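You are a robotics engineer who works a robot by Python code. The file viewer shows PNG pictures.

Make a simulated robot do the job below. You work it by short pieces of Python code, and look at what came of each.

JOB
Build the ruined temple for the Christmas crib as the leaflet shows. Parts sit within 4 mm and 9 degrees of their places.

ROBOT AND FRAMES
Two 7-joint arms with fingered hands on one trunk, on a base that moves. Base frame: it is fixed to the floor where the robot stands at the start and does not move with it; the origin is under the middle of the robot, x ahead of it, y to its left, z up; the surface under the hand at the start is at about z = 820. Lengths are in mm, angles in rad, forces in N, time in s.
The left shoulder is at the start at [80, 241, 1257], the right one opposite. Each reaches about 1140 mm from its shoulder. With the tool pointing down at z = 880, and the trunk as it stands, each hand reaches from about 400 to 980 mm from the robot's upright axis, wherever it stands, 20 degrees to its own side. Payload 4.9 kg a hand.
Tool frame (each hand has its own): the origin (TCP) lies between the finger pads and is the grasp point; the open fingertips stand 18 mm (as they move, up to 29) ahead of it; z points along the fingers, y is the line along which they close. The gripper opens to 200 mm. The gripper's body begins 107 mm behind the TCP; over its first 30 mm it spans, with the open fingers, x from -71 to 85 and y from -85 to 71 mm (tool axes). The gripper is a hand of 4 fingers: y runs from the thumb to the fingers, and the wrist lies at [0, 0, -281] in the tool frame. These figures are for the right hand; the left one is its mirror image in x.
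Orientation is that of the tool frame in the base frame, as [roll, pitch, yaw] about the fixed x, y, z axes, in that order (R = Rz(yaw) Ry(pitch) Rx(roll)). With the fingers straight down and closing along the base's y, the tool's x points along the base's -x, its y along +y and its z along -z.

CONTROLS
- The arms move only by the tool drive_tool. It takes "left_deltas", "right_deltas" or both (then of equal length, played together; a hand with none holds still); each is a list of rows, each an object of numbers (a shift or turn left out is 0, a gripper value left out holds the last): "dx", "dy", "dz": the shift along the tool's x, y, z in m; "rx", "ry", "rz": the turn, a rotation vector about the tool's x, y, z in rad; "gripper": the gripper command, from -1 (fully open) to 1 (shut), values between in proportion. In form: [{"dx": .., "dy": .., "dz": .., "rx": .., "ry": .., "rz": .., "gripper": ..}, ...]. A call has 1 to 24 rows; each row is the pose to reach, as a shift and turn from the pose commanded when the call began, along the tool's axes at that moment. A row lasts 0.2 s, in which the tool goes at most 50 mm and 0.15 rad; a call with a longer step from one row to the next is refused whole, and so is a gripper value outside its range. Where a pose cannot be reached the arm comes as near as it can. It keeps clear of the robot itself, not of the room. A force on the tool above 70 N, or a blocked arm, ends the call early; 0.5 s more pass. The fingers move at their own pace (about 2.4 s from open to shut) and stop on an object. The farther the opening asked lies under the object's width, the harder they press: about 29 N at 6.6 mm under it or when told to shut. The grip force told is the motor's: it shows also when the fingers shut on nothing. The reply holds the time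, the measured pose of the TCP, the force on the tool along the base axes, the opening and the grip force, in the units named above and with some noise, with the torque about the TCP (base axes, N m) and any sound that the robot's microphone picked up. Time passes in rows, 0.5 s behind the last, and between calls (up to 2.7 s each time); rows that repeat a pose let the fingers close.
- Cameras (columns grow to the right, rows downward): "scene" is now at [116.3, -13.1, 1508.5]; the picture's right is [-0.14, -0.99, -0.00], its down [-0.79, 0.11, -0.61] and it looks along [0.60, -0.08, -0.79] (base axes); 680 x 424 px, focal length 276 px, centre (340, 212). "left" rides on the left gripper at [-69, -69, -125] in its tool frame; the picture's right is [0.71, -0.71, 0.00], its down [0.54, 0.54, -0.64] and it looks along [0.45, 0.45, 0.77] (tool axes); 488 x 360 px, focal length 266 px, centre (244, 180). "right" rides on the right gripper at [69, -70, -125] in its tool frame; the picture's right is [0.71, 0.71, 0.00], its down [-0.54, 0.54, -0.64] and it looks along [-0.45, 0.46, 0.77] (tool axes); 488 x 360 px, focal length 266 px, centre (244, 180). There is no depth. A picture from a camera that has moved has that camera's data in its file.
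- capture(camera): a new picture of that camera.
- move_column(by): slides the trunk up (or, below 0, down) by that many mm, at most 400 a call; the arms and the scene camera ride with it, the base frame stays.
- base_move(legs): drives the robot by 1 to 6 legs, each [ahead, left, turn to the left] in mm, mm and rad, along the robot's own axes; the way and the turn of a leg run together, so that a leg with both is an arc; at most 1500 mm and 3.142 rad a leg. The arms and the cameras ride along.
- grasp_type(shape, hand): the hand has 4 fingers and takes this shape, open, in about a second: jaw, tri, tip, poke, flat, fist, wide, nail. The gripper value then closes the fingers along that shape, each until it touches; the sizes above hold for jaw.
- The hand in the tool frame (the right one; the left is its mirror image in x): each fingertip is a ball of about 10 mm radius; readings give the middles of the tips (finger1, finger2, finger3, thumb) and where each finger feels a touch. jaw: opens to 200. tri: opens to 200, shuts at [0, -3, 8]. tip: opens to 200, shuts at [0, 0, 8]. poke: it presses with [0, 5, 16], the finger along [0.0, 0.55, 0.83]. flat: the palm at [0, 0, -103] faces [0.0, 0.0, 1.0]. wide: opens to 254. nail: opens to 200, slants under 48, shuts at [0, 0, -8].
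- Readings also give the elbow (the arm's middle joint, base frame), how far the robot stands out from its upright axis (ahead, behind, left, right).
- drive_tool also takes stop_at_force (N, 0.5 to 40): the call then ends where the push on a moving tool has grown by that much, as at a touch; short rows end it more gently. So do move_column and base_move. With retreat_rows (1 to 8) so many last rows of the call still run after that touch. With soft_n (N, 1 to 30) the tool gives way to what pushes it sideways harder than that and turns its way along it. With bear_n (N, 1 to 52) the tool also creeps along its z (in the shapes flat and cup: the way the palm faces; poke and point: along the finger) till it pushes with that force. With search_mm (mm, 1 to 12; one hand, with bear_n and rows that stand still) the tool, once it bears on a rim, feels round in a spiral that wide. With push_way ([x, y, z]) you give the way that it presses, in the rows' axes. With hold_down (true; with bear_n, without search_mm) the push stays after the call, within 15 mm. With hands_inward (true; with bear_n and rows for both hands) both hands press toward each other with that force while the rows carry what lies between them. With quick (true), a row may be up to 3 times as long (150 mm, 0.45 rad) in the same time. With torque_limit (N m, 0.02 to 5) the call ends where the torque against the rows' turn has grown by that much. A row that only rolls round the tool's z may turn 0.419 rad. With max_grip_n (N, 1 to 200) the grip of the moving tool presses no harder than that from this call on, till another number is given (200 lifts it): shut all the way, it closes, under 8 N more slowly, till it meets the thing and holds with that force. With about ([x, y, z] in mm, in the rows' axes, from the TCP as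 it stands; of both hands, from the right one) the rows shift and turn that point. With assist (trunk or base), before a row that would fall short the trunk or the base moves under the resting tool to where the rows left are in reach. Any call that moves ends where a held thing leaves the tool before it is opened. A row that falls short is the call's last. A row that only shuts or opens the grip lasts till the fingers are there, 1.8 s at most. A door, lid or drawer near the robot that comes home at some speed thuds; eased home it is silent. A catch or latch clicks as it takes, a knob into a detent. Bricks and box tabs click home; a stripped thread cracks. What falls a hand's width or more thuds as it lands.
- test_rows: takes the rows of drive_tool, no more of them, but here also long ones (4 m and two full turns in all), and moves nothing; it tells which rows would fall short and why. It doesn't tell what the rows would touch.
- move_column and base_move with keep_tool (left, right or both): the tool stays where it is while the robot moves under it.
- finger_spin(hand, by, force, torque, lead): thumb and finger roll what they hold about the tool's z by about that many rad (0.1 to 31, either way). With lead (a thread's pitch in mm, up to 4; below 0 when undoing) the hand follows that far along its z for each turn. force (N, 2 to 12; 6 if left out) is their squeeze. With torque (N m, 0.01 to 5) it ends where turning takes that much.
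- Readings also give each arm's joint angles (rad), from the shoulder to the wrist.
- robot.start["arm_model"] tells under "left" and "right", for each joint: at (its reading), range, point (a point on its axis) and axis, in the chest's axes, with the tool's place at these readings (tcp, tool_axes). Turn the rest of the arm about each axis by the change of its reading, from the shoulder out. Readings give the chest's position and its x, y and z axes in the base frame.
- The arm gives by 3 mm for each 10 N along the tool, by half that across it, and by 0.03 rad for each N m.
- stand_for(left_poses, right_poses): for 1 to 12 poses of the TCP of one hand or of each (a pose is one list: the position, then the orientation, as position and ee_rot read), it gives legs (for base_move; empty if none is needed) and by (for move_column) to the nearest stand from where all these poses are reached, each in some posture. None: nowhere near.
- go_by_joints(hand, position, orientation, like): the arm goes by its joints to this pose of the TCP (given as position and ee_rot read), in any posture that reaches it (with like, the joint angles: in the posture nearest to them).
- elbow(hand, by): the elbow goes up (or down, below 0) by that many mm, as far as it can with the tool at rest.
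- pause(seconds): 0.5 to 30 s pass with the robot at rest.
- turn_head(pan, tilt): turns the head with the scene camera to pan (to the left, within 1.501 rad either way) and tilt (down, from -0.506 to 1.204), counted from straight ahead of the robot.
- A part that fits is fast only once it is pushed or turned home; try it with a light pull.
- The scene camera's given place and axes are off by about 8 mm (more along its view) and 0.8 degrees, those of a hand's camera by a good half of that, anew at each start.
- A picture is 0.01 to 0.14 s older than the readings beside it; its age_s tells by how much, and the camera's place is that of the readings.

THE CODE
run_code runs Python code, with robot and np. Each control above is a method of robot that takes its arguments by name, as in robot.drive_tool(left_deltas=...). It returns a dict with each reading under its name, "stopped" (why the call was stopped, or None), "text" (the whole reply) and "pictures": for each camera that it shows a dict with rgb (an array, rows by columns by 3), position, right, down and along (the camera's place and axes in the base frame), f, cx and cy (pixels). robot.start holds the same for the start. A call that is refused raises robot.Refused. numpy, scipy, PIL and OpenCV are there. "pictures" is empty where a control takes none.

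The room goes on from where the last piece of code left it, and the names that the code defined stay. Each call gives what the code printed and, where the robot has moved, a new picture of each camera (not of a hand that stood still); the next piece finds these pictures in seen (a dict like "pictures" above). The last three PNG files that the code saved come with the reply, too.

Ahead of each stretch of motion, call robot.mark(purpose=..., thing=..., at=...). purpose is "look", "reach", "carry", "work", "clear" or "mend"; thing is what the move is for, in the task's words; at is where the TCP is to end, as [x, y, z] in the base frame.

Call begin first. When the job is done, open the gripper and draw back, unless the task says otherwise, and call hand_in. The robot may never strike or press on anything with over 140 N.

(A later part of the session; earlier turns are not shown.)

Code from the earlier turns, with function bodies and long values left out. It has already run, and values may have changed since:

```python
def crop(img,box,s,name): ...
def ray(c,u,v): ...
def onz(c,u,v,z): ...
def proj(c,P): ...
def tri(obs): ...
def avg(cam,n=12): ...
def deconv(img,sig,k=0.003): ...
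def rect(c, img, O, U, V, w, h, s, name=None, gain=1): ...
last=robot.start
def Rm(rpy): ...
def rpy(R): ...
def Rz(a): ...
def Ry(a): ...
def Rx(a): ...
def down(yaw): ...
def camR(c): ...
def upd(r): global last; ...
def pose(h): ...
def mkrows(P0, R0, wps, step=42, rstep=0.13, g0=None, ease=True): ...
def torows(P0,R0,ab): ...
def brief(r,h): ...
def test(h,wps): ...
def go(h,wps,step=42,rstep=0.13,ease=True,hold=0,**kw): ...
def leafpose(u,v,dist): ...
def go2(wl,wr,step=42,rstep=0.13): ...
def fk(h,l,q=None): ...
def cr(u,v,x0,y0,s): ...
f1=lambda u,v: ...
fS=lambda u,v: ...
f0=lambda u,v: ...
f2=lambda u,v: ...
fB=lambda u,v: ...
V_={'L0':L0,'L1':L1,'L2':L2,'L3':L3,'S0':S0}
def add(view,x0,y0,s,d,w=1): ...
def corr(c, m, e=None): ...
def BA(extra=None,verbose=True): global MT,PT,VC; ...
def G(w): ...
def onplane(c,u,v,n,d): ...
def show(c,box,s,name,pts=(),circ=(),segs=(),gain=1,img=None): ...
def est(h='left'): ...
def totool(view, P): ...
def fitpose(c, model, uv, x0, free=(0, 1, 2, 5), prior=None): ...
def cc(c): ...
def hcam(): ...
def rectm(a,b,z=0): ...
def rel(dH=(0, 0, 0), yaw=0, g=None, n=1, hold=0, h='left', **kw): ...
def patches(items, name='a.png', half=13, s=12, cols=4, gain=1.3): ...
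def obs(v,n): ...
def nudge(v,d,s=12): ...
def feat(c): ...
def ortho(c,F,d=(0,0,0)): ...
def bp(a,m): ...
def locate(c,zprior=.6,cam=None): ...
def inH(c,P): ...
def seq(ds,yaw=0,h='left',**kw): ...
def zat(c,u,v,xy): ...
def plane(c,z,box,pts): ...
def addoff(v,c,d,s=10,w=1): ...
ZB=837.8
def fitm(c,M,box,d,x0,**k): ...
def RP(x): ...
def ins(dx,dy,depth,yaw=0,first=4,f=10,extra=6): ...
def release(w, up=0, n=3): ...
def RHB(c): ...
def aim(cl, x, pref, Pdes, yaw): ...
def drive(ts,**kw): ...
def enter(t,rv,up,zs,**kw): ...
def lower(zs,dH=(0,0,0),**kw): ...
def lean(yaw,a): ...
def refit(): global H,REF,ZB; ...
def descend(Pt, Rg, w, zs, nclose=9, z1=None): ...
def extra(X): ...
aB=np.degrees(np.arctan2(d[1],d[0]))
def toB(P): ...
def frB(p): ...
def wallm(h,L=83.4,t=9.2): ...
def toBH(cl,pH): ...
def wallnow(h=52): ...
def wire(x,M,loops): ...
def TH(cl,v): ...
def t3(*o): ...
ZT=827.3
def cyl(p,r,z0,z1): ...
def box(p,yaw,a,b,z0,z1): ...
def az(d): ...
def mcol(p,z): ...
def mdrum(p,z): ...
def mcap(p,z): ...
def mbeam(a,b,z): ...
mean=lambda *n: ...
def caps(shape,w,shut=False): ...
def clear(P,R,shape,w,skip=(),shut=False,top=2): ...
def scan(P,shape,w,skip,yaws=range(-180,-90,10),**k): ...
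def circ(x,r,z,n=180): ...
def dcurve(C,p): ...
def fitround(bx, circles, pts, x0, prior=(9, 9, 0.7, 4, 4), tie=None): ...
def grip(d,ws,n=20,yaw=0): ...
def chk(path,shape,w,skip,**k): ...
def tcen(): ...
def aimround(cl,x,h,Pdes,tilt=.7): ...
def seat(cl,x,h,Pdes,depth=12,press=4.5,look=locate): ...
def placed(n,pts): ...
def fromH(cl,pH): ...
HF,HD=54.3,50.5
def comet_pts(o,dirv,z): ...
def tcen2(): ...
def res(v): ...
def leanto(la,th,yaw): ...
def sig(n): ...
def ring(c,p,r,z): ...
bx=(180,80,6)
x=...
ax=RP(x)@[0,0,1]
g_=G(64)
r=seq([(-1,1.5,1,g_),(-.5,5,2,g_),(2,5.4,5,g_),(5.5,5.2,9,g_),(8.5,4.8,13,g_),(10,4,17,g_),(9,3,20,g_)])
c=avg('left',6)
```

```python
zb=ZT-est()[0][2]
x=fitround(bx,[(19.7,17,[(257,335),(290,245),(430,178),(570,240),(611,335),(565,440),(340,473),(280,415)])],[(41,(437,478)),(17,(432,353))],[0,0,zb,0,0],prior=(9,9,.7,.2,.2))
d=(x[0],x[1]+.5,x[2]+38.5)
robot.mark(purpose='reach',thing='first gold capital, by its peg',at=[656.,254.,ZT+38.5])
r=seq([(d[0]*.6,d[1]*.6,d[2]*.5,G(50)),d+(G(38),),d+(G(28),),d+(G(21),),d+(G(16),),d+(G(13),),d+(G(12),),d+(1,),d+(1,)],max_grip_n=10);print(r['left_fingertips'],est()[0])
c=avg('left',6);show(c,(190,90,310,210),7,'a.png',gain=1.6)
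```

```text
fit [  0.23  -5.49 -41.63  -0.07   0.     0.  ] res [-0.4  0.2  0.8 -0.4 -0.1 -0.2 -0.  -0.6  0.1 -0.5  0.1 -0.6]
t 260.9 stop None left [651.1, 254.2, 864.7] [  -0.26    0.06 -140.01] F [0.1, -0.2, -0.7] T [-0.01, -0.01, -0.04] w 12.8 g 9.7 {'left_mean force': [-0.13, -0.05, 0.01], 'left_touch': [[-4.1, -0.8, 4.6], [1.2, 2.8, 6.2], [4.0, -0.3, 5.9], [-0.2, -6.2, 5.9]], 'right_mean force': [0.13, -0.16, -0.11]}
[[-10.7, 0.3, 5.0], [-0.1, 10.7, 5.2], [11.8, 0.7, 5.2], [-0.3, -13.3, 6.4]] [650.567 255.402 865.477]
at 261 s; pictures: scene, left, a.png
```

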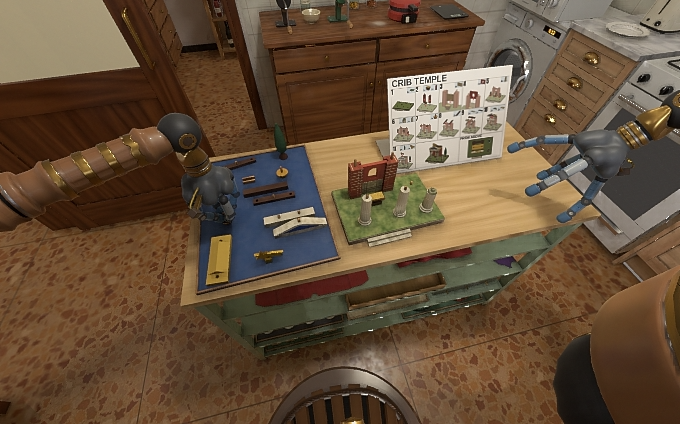

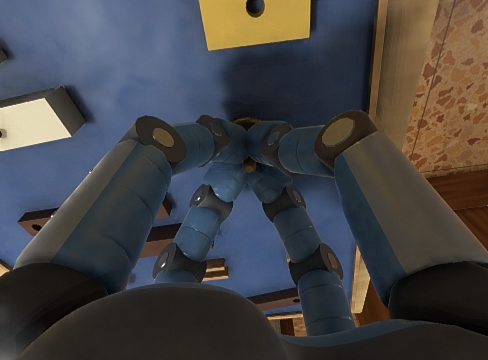

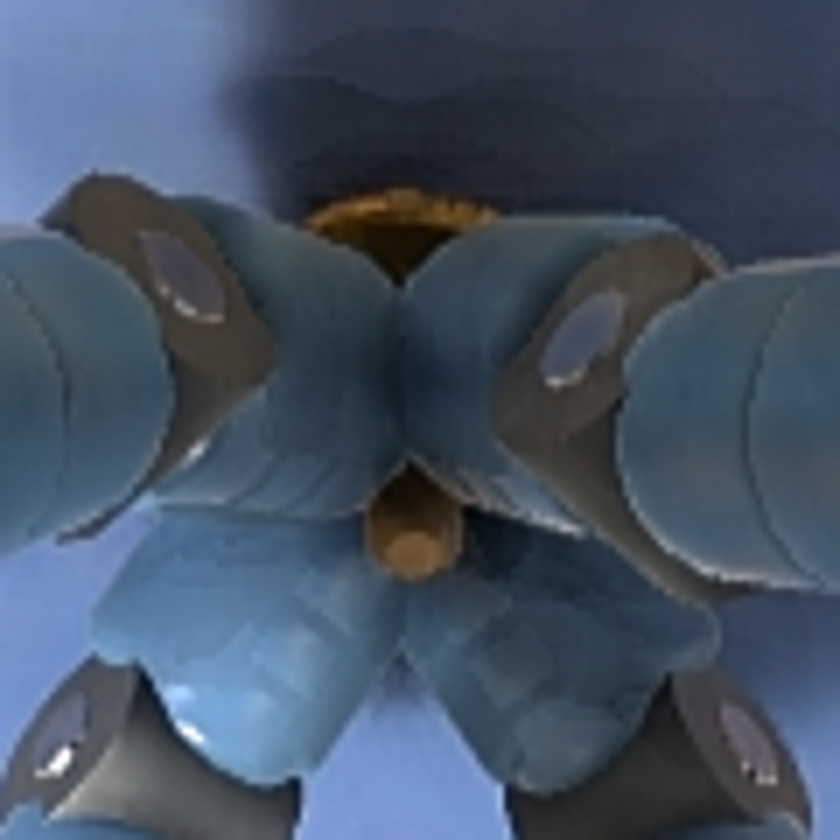

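```python
bx=(190,90,7)
x=fitround(bx,[(19.7,17,[(308,222),(350,198),(400,190),(460,198),(496,213)])],[(41,(412,552))],[0,-1,-36,0,0],prior=(9,9,2,8,8),tie=tcen())
HC=17.
pg=PT['c2']+[0,0,HF+HD-1];print(pg,ZB+HF+HD+11)
robot.mark(purpose='carry',thing='first gold capital',at=[float(pg[0]),float(pg[1]),ZB+HF+HD+36])
P,R=est();Rg=down(-128)
path=[(P+[0,0,45],R),(P+[-15,-50,130],R),((575,-90,1035),Rg),((pg[0]-3,pg[1]+25,1030),Rg),((pg[0],pg[1],1018),Rg),((pg[0],pg[1],1007),Rg)]
assert chk(path,'jaw',8,('capB',))>5
r=go('left',path,step=40,hold=1)
c=avg('left',6);cl=locate(c,1);print(inH(cl,pg),est()[0])
show(c,(200,60,300,180),8,'a.png',gain=1.5,segs=[ring(cl,pg,12.7,pg[2]-11),ring(cl,pg,4,pg[2]-11),ring(cl,pg,14.3,ZB+HF),circ(x,19.7,17)])
cr_=avg('right',12);u=proj(cr_,pg).round().astype(int);print(u);show(cr_,(u[0]-50,u[1]-40,u[0]+50,u[1]+60),8,'b.png',img=deconv(cr_['img'],.9),gain=1.3)
```

```text
fit [  1.71  -3.24 -36.54  -2.63  -2.93   0.  ] res [-0.7  0.5  0.7  0.2 -0.5 -0.  -0.1  0.1 -0.1]
[ 588.524 -257.696  958.667] 958.628685707378
least room (30.1, 'drumA*', [589.0, -258.0, 1007.0])
t 264.8 stop None left [589.3, -256.4, 1007.8] [   0.15   -0.29 -127.98] F [0.5, 0.1, 0.7] T [0.0, -0.02, 0.03] w 12.5 g 10.0 {'left_touch': [[-3.4, -1.2, 5.3], [0.9, 3.0, 6.5], [3.4, -0.7, 6.0], [0.2, -4.4, 6.6]]}
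locate [ 1.14 -0.63 -0.3 ] n 29431 ncc 0.91
[  2.148  -0.626 -49.815] [ 589.06  -255.979 1008.168]
[269 219]
at 265 s; pictures: scene, left, a.png, b.png
```

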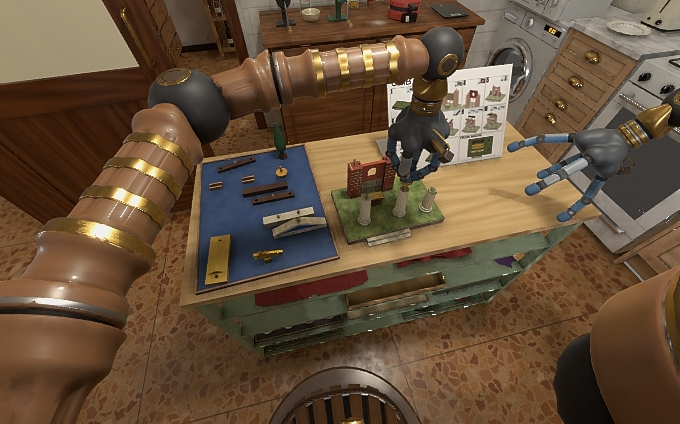

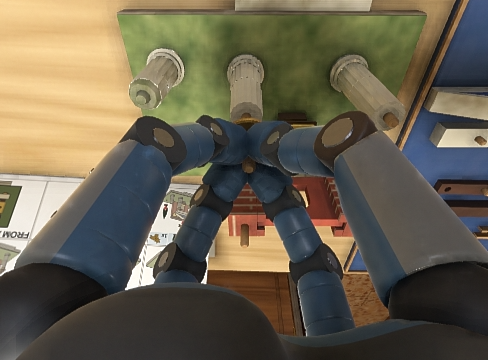

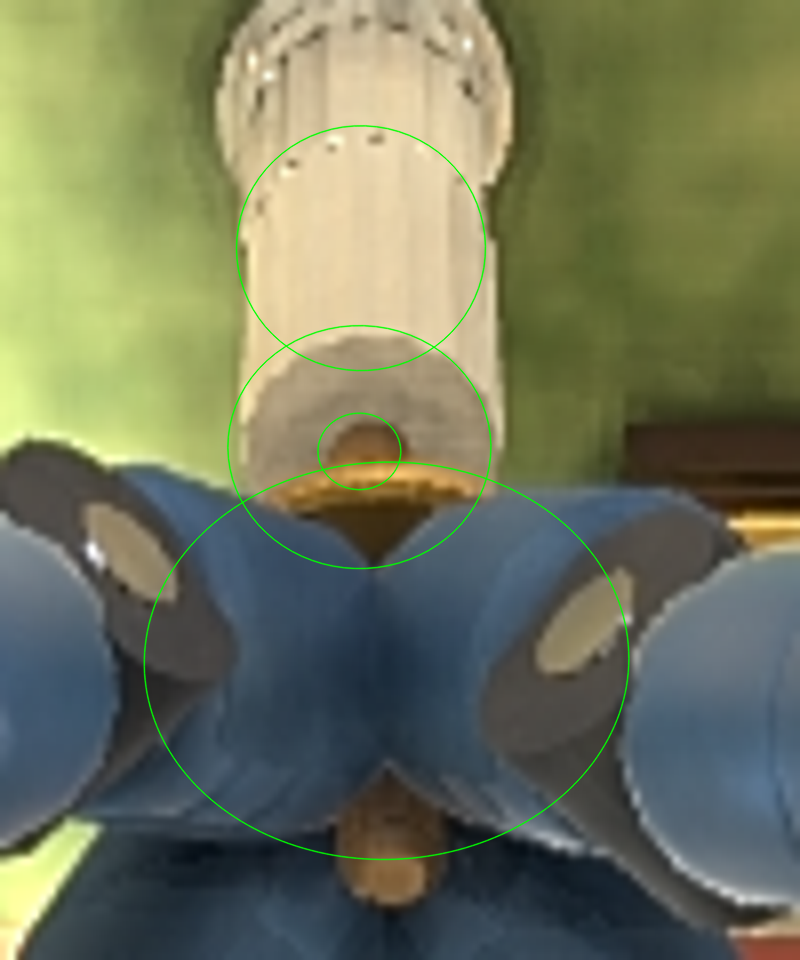

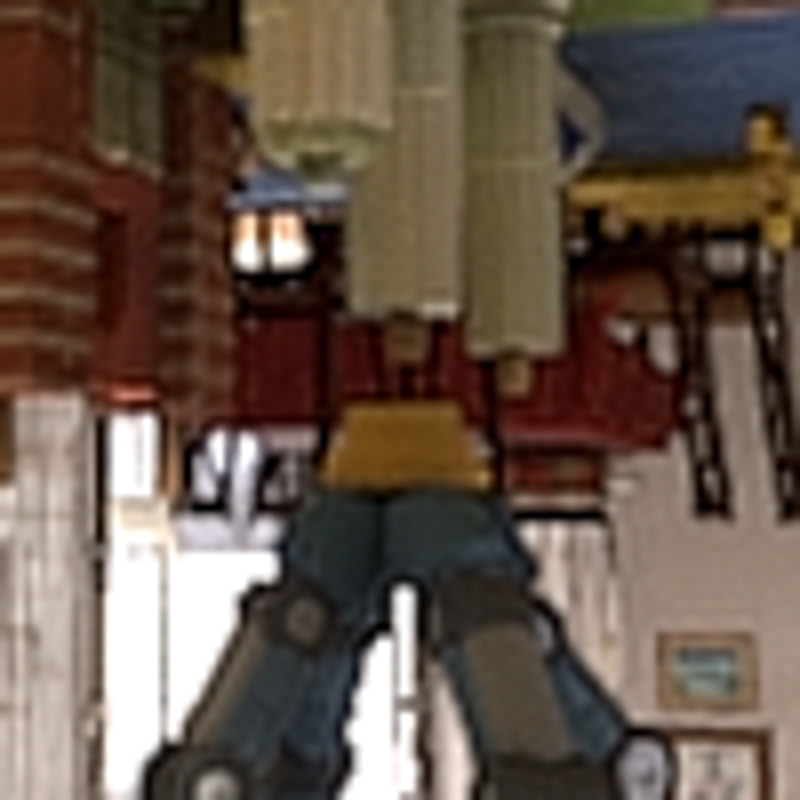

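```python
bx=(200,60,8)
x=fitround(bx,[(19.7,17,[(275,498),(320,478),(380,468),(440,474),(485,490)])],[(41,(388,880))],[0,-1,-37,0,0],prior=(9,9,1,3,3),tie=tcen())
ftc=inH(cl,pg-[0,0,11])
xt=fitround(bx,[(12.7,0,[(370,337),(300,355),(255,410),(245,460),(440,352),(485,400),(497,450)]),(4,0,[(370,421),(340,435),(400,435)])],[],[*ftc,0,0],prior=(9,9,.01,.01,.01));print(ftc)
pt=fromH(cl,xt[:3]+[0,0,11]);print(pt-pg);pt=.7*pt+.3*pg
robot.mark(purpose='work',thing='first capital onto the right column',at=[float(pg[0]),float(pg[1]),ZB+HF+HD+36])
ok=seat(cl,x,0,pt,depth=11,press=3.5)
c=avg('left',4);cl=locate(c,1);print(inH(cl,pg-[0,0,11]),x[:3])
show(c,(200,60,300,180),6,'a.png',gain=1.5)
cr_=avg('right',12);show(cr_,(u[0]-50,u[1]-40,u[0]+50,u[1]+60),8,'b.png',img=deconv(cr_['img'],.9),gain=1.3)
```

```text
fit [  1.15  -2.62 -36.63  -2.77  -2.7    0.  ] res [-0.5  0.1  0.5  0.3 -0.2 -0.1 -0.3 -0.2 -0.4]
fit [  0.58  -0.75 -60.82   0.     0.     0.  ] res [-0.1  0.1 -0.5 -0.6  0.2 -0.2 -0.6  0.3  0.1 -0.1]
[  2.121  -0.666 -60.815]
[ 0.869  1.318 -0.004]
shift [  1.17   0.76 -13.11] turn [ 1.79  1.98 -0.01]
t 266.3 stop None left [589.7, -258.1, 989.6] [   1.92    1.95 -128.03] F [0.7, 0.2, 0.5] T [-0.01, 0.02, -0.01] w 12.5 g 10.0 {'left_mean force': [-0.2, 0.04, -0.15], 'left_touch': [[-3.3, -1.0, 6.1], [1.4, 2.0, 5.8], [3.2, -1.3, 5.9], [0.3, -4.5, 5.7]], 'right_mean force': [-0.57, 0.22, -0.4]}
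t 267.6 stop None left [588.6, -258.8, 984.8] [   1.92    1.83 -128.03] F [-0.3, 0.0, 8.2] T [0.03, 0.08, 0.01] w 12.6 g 10.3 {'left_mean force': [0.63, 0.15, 9.16], 'left_touch': [[-3.1, -0.6, 5.7], [-0.4, 3.1, 5.0], [4.3, -1.5, 5.2], [-0.6, -7.9, 8.7]], 'right_mean force': [-0.14, 0.23, 0.29]}
[ 588.666 -258.282  984.729]
locate [ 0.76 -0.81 -0.51] n 28528 ncc 0.91
[  1.289  -2.534 -36.398] [  1.149  -2.62  -36.626]
at 268 s; pictures: scene, left, a.png, b.png
```

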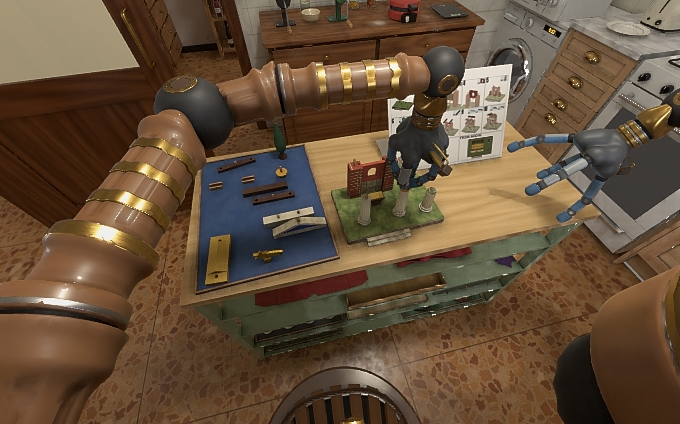

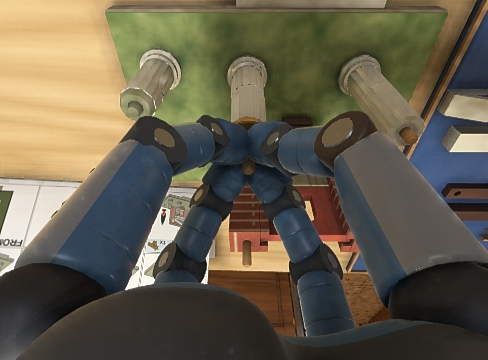

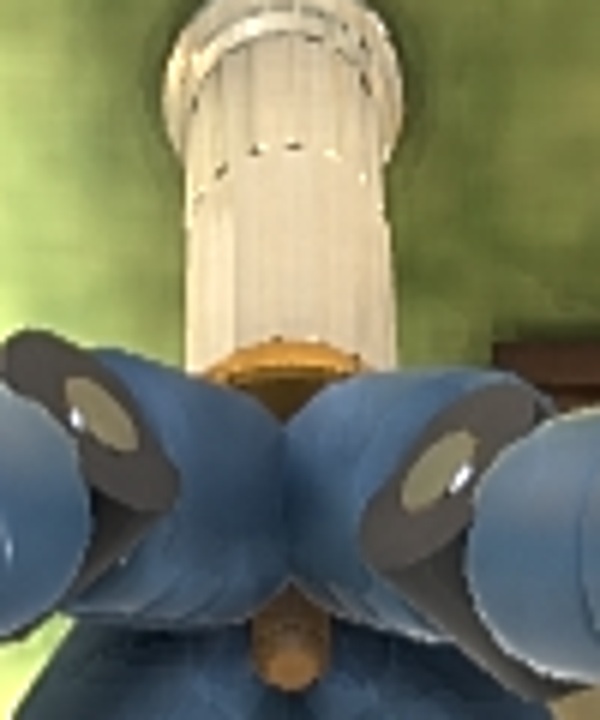

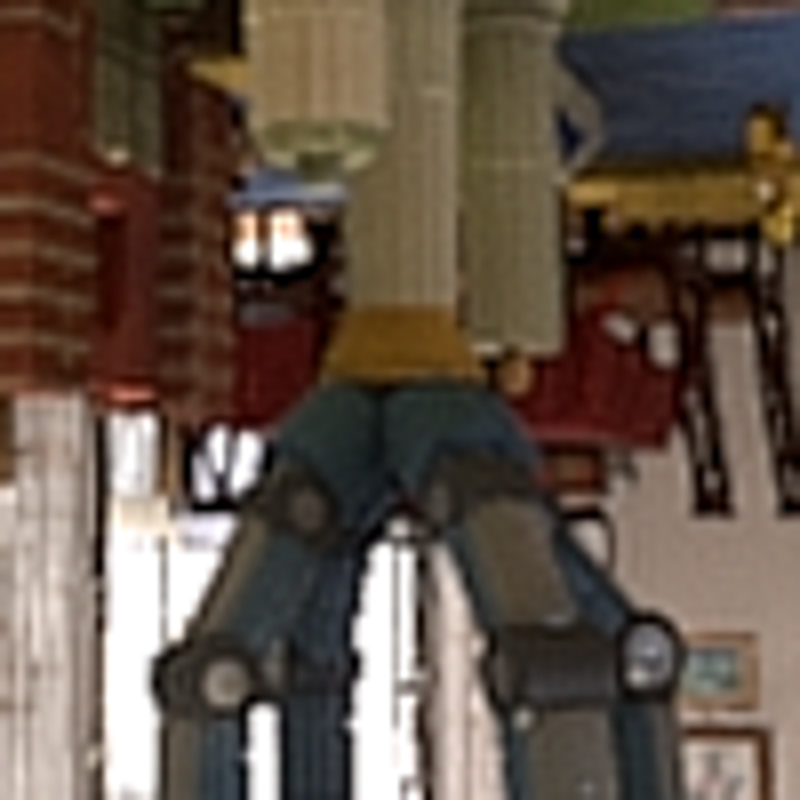

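```python
placed('capB',mcap(PT['c2'],ZB+HF+HD))
pc=PT['capA'];Rg=down(-138)
scan([*pc[:2],ZT+38.5],'jaw',30,('capA',),yaws=range(-160,-115,6))
robot.mark(purpose='clear',thing='first gold capital',at=[588,-258,1030])
r=release(30,4)
robot.mark(purpose='reach',thing='second gold capital, by its peg',at=[float(pc[0]),float(pc[1]),ZT+38.5])
P,R=est()
path=[(P+[0,0,28],R),(P+[5,25,48],R),((690,-40,1030),Rg),((790,70,960),Rg),((pc[0]-3,pc[1],910),Rg),((pc[0],pc[1],ZT+63),Rg)]
assert chk(path,'jaw',30,('capB*','capA'))>5
r=go('left',path,step=44,hold=1)
c=avg('left',6);cl=cc(c);V_['L20']=c;print(est()[0],inH(cl,pc),r['left_fingertips'])
show(c,(180,60,320,200),6,'a.png',gain=1.3,segs=[ring(cl,pc,19.7,ZT+17),ring(cl,pc,4,ZT+17),ring(cl,pc,4,ZT+39.5)])
```

```text
[(-160, (12.0, 'rear')), (-154, (12.6, 'rear')), (-148, (13.7, 'rear')), (-142, (15.2, 'rear')), (-136, (17.1, 'rear')), (-130, (18.7, 'rear')), (-124, (16.9, 'rear')), (-118, (15.2, 'cyp'))]
t 269.0 stop None left [589.5, -258.3, 984.5] [   1.92    1.83 -128.03] F [-0.4, -0.8, 2.7] T [-0.03, 0.06, 0.0] w 34.6 g 5.1 {'left_touch': [[-24.0, -6.0, 19.2], None, None, None]}
least room (19.4, 'drumA*', [589.0, -258.0, 990.0])
t 272.9 stop None left [817.8, 90.7, 892.3] [  -0.15    0.17 -137.77] F [-0.1, 0.6, 0.5] T [0.02, -0.02, -0.01] w 29.6 g 0.1 {}
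[817.763  90.886 892.565] [  0.924   3.531 -24.448] [[-25.4, 0.1, 8.8], [-0.4, 25.0, 8.0], [25.4, -0.3, 8.7], [-0.1, -25.0, 8.0]]
at 273 s; pictures: scene, left, a.png
```

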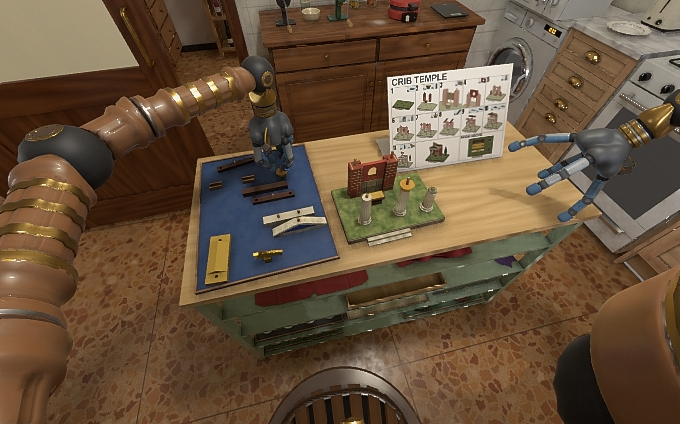

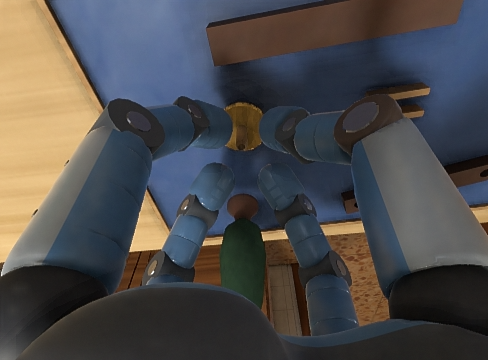

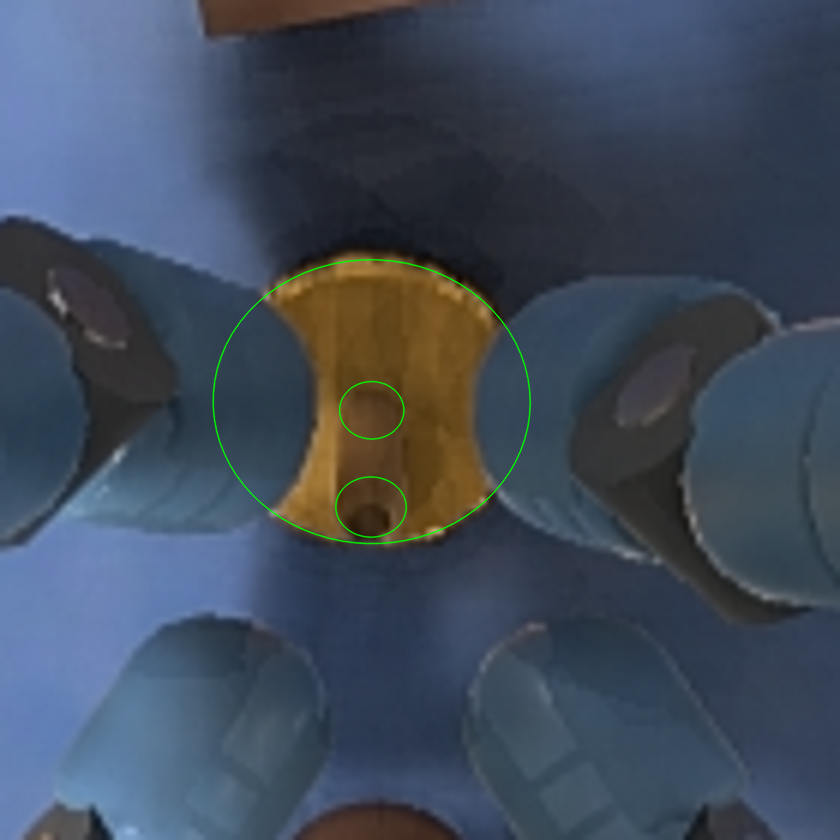

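```python
t=inH(cl,np.r_[pc[:2],ZT+39])+[-.2,.8,0];d=tuple(t)
r=seq([(d[0]*.8,d[1]*.8,d[2]*.3,G(30)),(d[0],d[1],d[2]*.62,G(28)),(d[0],d[1],d[2]*.88,G(24)),d+(G(19),),d+(G(15),),d+(G(12),),d+(1,),d+(1,)],max_grip_n=10);print(r['left_fingertips'],est()[0])
assert r['left_grasp_force']>7 and all(q is not None for q in r['left_touch'])
c=avg('left',3);show(c,(200,60,300,180),5,'c.png',gain=1.5)
pg=PT['c1']+[0,0,HF+HD-1]
robot.mark(purpose='carry',thing='second gold capital',at=[float(pg[0]),float(pg[1]),ZB+HF+HD+36])
P,R=est();Rg=down(-128)
path=[(P+[-2,0,50],R),(P+[-50,-15,120],R),((610,-70,1030),Rg),((pg[0]+3,pg[1]+15,1028),Rg),((pg[0],pg[1],1018),Rg),((pg[0],pg[1],1007),Rg)]
assert chk(path,'jaw',8,('capA',))>5
r=go('left',path,step=40,hold=1)
c=avg('left',6);cl=locate(c,1);print(inH(cl,pg),est()[0])
show(c,(200,60,300,180),8,'a.png',gain=1.5)
cr_=avg('right',12);show(cr_,(u[0]-50,u[1]-40,u[0]+50,u[1]+60),8,'b.png',img=deconv(cr_['img'],.9),gain=1.3)
```

```text
t 275.5 stop None left [819.8, 85.9, 862.7] [  -0.15    0.17 -137.77] F [0.2, 0.0, -0.1] T [-0.03, -0.02, -0.03] w 15.8 g 10.2 {'left_mean force': [-0.19, -0.1, 0.0], 'left_touch': [[-3.2, -0.7, 5.1], [-1.0, 2.6, 5.0], [4.0, 0.1, 5.0], [1.2, -4.6, 5.2]], 'right_mean force': [0.17, -0.03, 0.11]}
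[[-11.1, -0.8, 5.3], [0.1, 11.8, 5.3], [10.6, 0.3, 5.3], [0.5, -11.8, 5.2]] [820.113  86.636 863.165]
least room (24.3, 'rear', [820.0, 86.0, 869.0])
t 278.6 stop None left [577.9, -146.2, 1007.8] [  -0.03   -0.11 -128.03] F [0.2, -0.3, -0.3] T [0.01, 0.0, 0.02] w 15.3 g 10.4 {'left_touch': [[-3.9, -1.2, 4.7], [-0.5, 3.1, 5.9], [3.8, 0.5, 5.3], [0.2, -4.9, 5.2]]}
locate [ 1.22  0.18 -0.22] n 28933 ncc 0.91
[  2.028  -0.217 -49.601] [ 576.974 -146.507 1008.011]
at 279 s; pictures: scene, left, c.png, a.png, b.png
```

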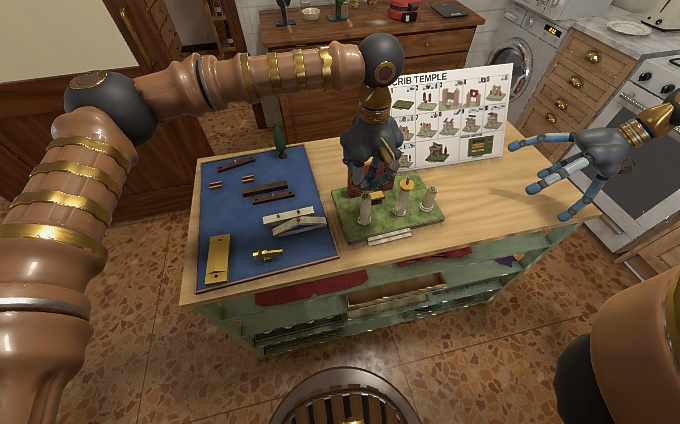

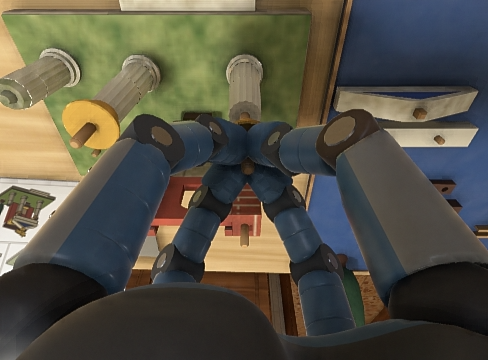

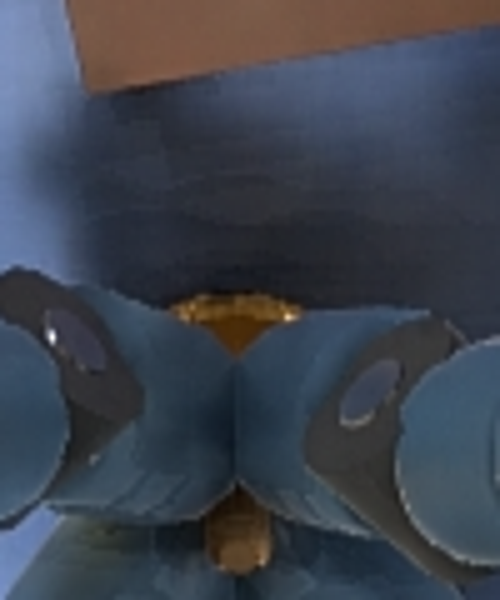

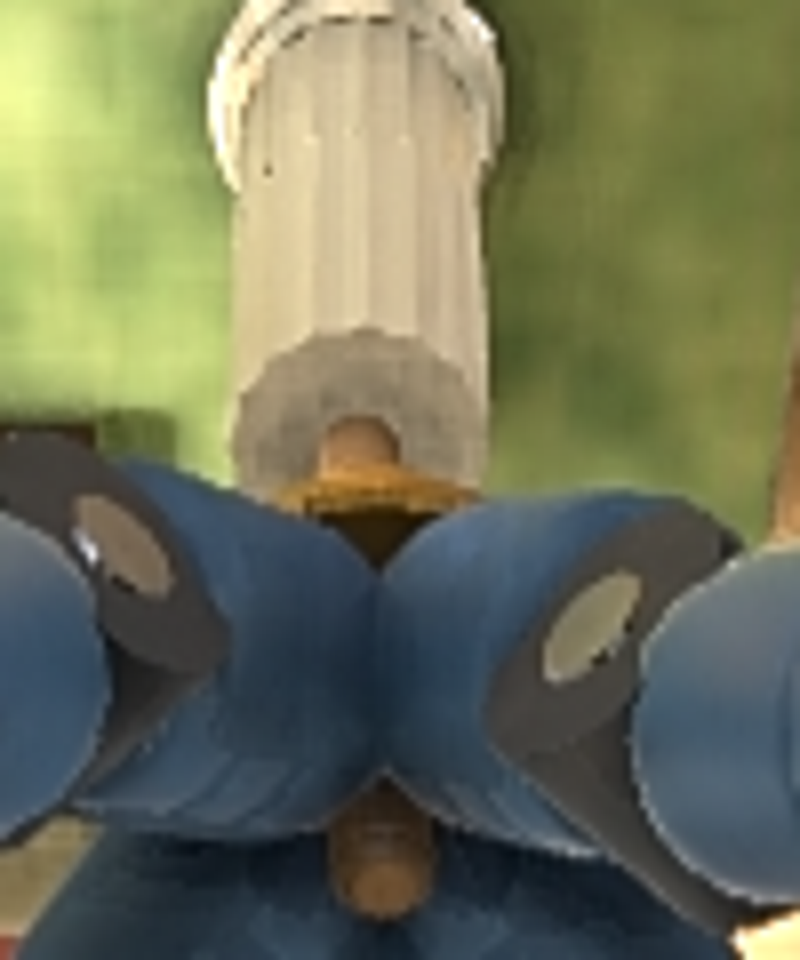

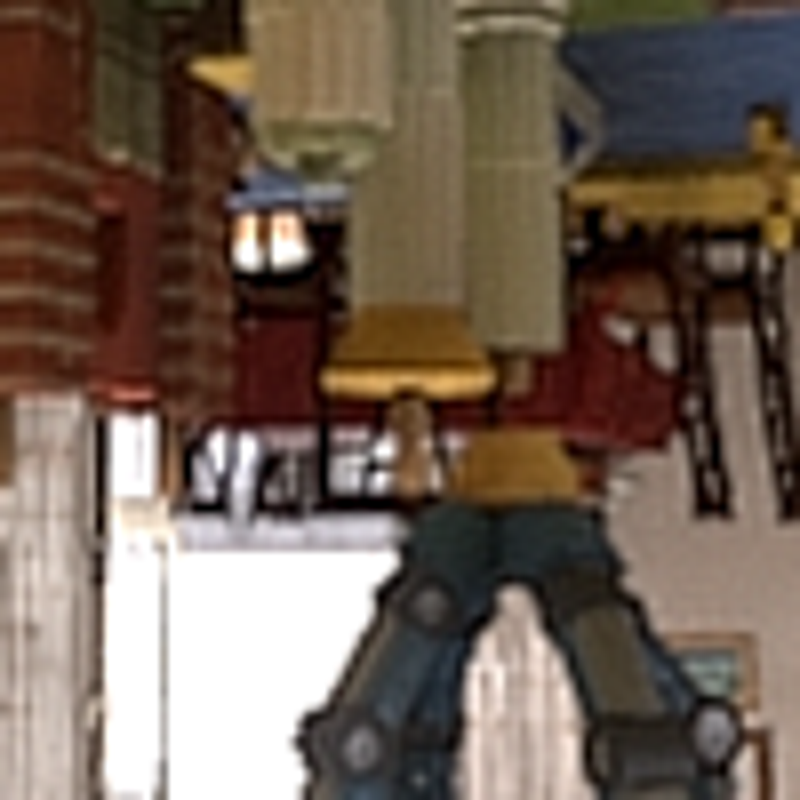

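```python
x=fitround(bx,[(19.7,17,[(285,492),(330,471),(380,465),(430,472),(478,495)])],[(41,(383,893))],[0,-1,-36,0,0],prior=(9,9,1,3,3),tie=tcen())
ftc=inH(cl,pg-[0,0,11])
xt=fitround(bx,[(12.7,0,[(365,328),(300,345),(250,395),(232,445),(430,342),(475,390),(488,440)]),(4,0,[(362,416),(330,428),(392,428)])],[],[*ftc,0,0],prior=(9,9,.01,.01,.01));print(ftc)
pt=fromH(cl,xt[:3]+[0,0,11]);print(pt-pg);pt=.7*pt+.3*pg
robot.mark(purpose='work',thing='second capital onto the left column',at=[float(pg[0]),float(pg[1]),ZB+HF+HD+36])
ok=seat(cl,x,0,pt,depth=11,press=3.5)
c=avg('left',4);cl=locate(c,1);print(inH(cl,pg-[0,0,11]),x[:3]);V_['L21']=c
cr_=avg('right',12);show(cr_,(u[0]-50,u[1]-40,u[0]+50,u[1]+60),8,'b.png',img=deconv(cr_['img'],.9),gain=1.3)
```

```text
fit [  3.16  -3.49 -35.45  -4.53  -5.32   0.  ] res [-0.5  0.7  0.9  0.5 -0.8 -0.1 -0.7  0.3 -0.2]
fit [  1.79  -0.7  -60.6    0.    -0.     0.  ] res [ 0.1 -0.2 -0.5 -0.2  0.4 -0.2 -0.6  0.   0.2 -0. ]
[  2.016  -0.237 -60.601]
[-0.236  0.49  -0.001]
shift [  1.03   1.01 -13.88] turn [ 3.09  3.75 -0.01]
t 280.4 stop None left [578.3, -150.5, 995.4] [   3.13    3.44 -127.98] F [0.9, 0.8, 11.6] T [0.05, 0.0, -0.01] w 15.8 g 10.3 {'left_mean force': [0.22, 0.52, 11.4], 'left_touch': [[-4.3, -0.9, 6.9], [-0.6, 4.5, 6.3], [4.9, -0.5, 6.3], [-0.8, -8.1, 9.9]], 'right_mean force': [0.15, -0.35, -0.26]}
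BLOCKED
locate [ 0.97 -1.41 -0.79] n 31678 ncc 0.91
[  2.12   -5.254 -47.24 ] [  3.165  -3.488 -35.449]
at 280 s; pictures: scene, left, b.png
```

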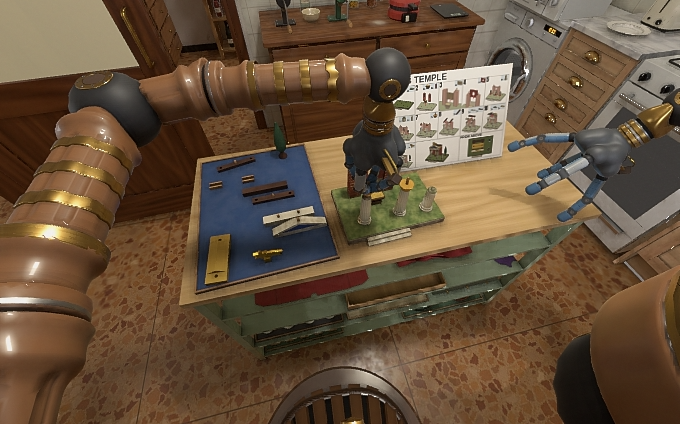

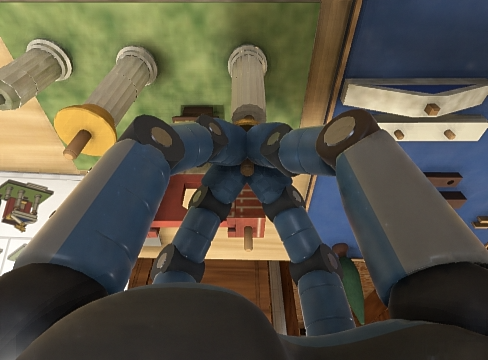

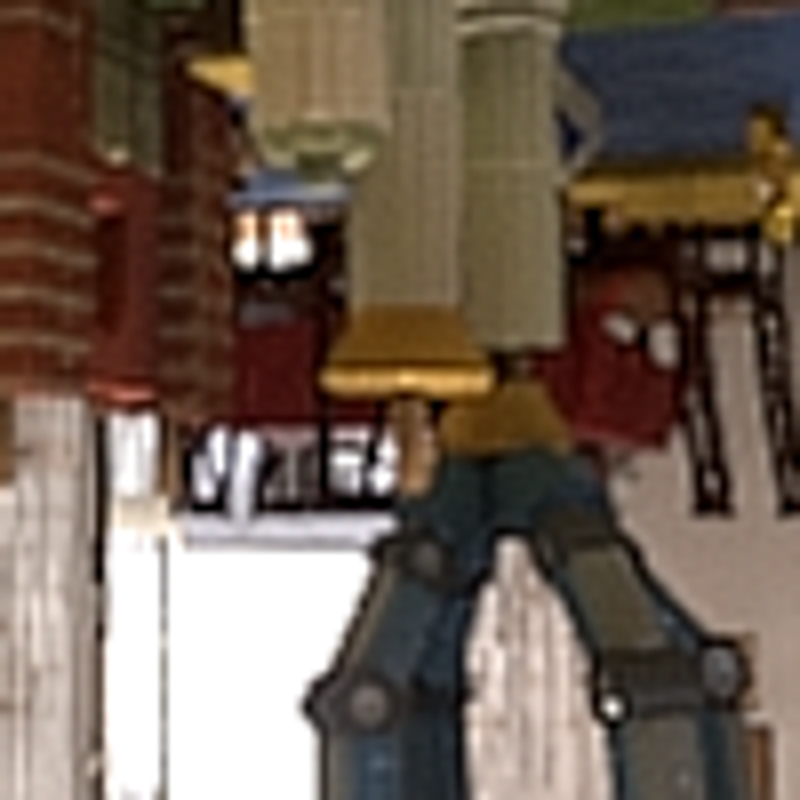

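```python
c=avg('left',10)
show(c,(200,30,300,180),6,'a.png',gain=1.5,segs=[ring(cl,pg,12.7,pg[2]-11),ring(cl,pg,4,pg[2]-11),ring(cl,pg,14.3,ZB+HF)])
cr_=avg('right',30);show(cr_,(u[0]-5,u[1]-15,u[0]+35,u[1]+25),20,'b.png',img=deconv(cr_['img'],.9),gain=1.9)
print(cr_['position'],cr_['right'],np.linalg.norm(pg-cr_['position']))
```

```text
[ 509.9 -761.2 1007.1] [-0.969  0.247  0.002] 618.2608084246039
at 280 s; pictures: a.png, b.png
```

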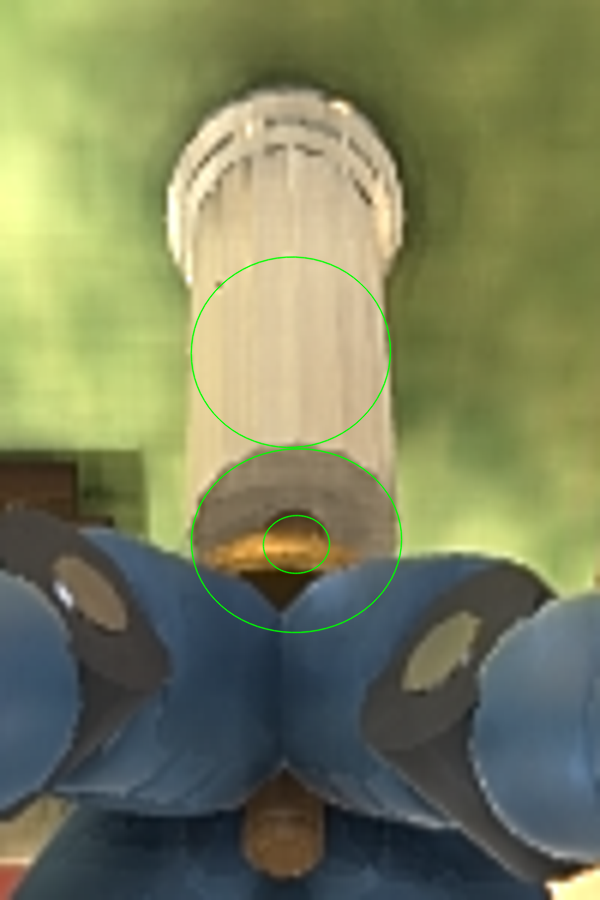

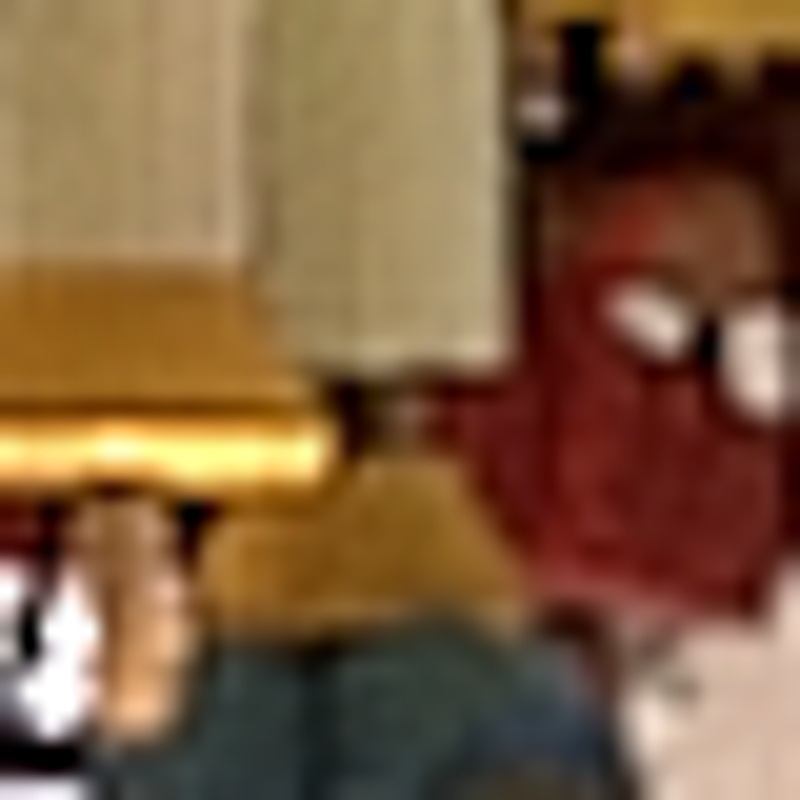

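```python
robot.mark(purpose='mend',thing='second capital, resting on the peg top',at=[float(pg[0]),float(pg[1]),ZB+HF+HD+36])
x=np.array([.3,-1.1,-35.8,-.7,-.7,0])
t,rv,up=aimround(cl,x,0,pt,tilt=1);k=11.4/2.2
r=drive([(up*(k+1.5),rv*0),(t*.6+up*(k+3),rv*.6),(t+up*(k+2.5),rv),(t+up*(k+2),rv)]+[(t+up*(k+z),rv) for z in(.5,-1.5,-4,-4,-4)])
if r['left_mean force'][2]<3.5:
    r=lower([-4,-7,-9,-10.5,-10.5,-10.5]);print(est()[0])
c=avg('left',4);cl=locate(c,1);print(inH(cl,pg-[0,0,11]));V_['L21']=c
cr_=avg('right',12);show(cr_,(u[0]-50,u[1]-40,u[0]+50,u[1]+60),8,'b.png',img=deconv(cr_['img'],.9),gain=1.3)
```

```text
shift [-0.67 -2.39 -0.6 ] turn [-2.42 -2.68  0.  ]
t 282.2 stop None left [575.2, -147.6, 990.1] [   0.72    1.2  -128.03] F [-0.2, 0.2, -0.1] T [0.04, 0.0, -0.02] w 15.4 g 9.9 {'left_mean force': [-0.24, -0.02, 0.06], 'left_touch': [[-3.8, 0.0, 5.4], [0.3, 2.9, 5.1], [3.8, -0.1, 4.4], [-0.4, -4.8, 4.2]], 'right_mean force': [0.27, -0.22, -0.1]}
t 283.5 stop None left [575.3, -148.6, 983.3] [   0.66    1.03 -128.2 ] F [-0.6, -0.1, 6.7] T [0.05, 0.09, -0.03] w 14.9 g 10.2 {'left_mean force': [-0.95, 0.38, 7.26], 'left_touch': [[-4.4, -0.7, 5.3], [0.1, 2.7, 5.2], [4.2, 0.6, 5.1], [-3.5, -8.6, 12.0]], 'right_mean force': [0.2, -0.18, 0.21]}
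[ 574.903 -148.05   984.185]
locate [ 1.18 -1.35 -1.64] n 28135 ncc 0.91
[  0.372   0.012 -35.858]
at 284 s; pictures: scene, left, b.png
```

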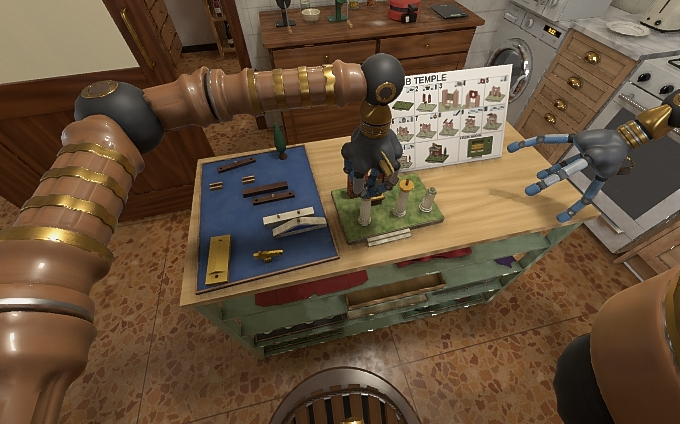

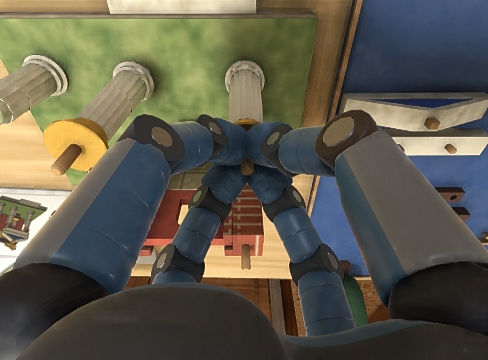

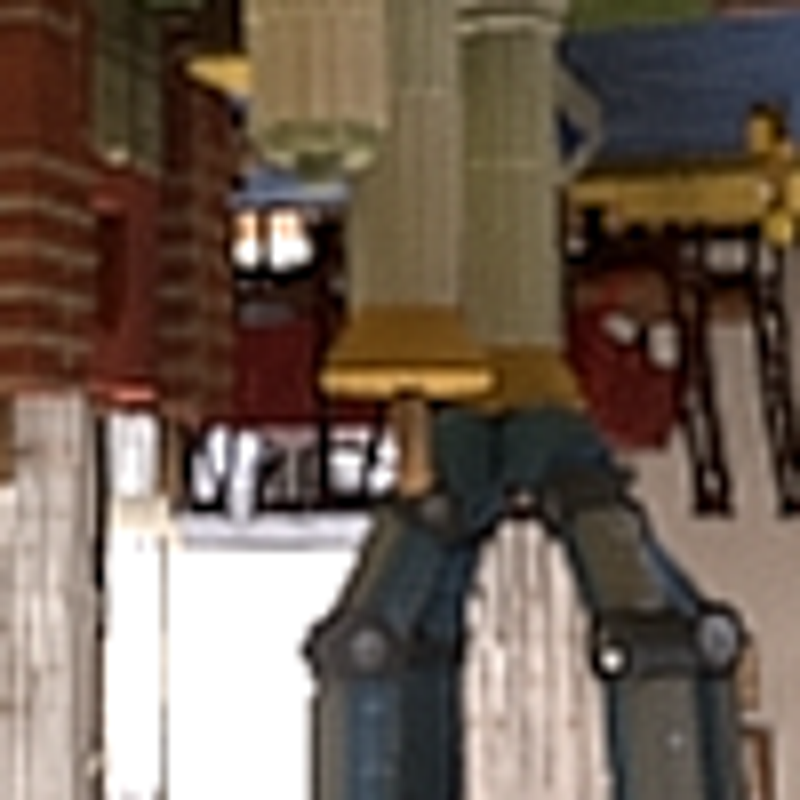

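```python
placed('capA',mcap(PT['c1'],ZB+HF+HD))
mB=(PT['bBh1']+PT['bBh2'])/2;aBm=az(PT['bBh1']-PT['bBh2']);print(mB,aBm,aB)
for yaw in(aBm-315,aBm-135):
    print(yaw,clear(np.r_[mB[:2],ZT+19],down(yaw),'jaw',54,('beamB',)))
    test('left',[((640,-60,1035),down((yaw-128)/2)),((mB[0],mB[1],900),down(yaw)),((mB[0],mB[1],ZT+19),down(yaw))])
it=[]
for k,v in V_.items():
    if not k.startswith('L'): continue
    cv=VC.get(k) or cc(v);P_=mB;d=P_-cv['position']
    if d@cv['along']<20: continue
    u_=proj(cv,P_)
    if 10<u_[0]<478 and 10<u_[1]<350: it.append((np.linalg.norm(d),'%s %.0f'%(k,np.linalg.norm(d)),v['img'],u_[0],u_[1]))
it.sort(key=lambda e:e[0]);print([e[1] for e in it])
patches([e[1:] for e in it[:6]],'a.png',half=60,s=4,cols=3,gain=1.5)
cs_=avg('scene',12);show(cs_,(190,115,340,230),8,'b.png',gain=1.4,pts=[proj(corr(cs_,MT['S']),PT[k]) for k in('bAh1','bAh2','bBh1','bBh2','rb1','rb2','rb3','rb4')])
```

```text
[893.829 246.191 838.633] 107.84966052100528 96.61717653093751
-207.15033947899474 [(28.6, 'holders'), (80.6, 'cyp')]
every row is in reach
left fingertips at the last pose, as now bent (base frame): [[883.0, 252.0, 837.0], [888.0, 237.0, 837.0], [903.0, 242.0, 837.0], [898.0, 258.0, 837.0]]
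-27.150339478994724 [(28.6, 'holders'), (49.1, 'cyp')]
every row is in reach
left fingertips at the last pose, as now bent (base frame): [[903.0, 242.0, 837.0], [898.0, 257.0, 837.0], [883.0, 252.0, 837.0], [887.0, 236.0, 837.0]]
['L10 239', 'L11 257', 'L6 265', 'L4 291', 'L20 293', 'L9 299', 'L18 304', 'L5 325', 'L19 365', 'L14 378', 'L3 411', 'L12 469', 'L13 534', 'L15 541', 'L1 550', 'L21 643']
at 284 s; pictures: scene, a.png, b.png
```

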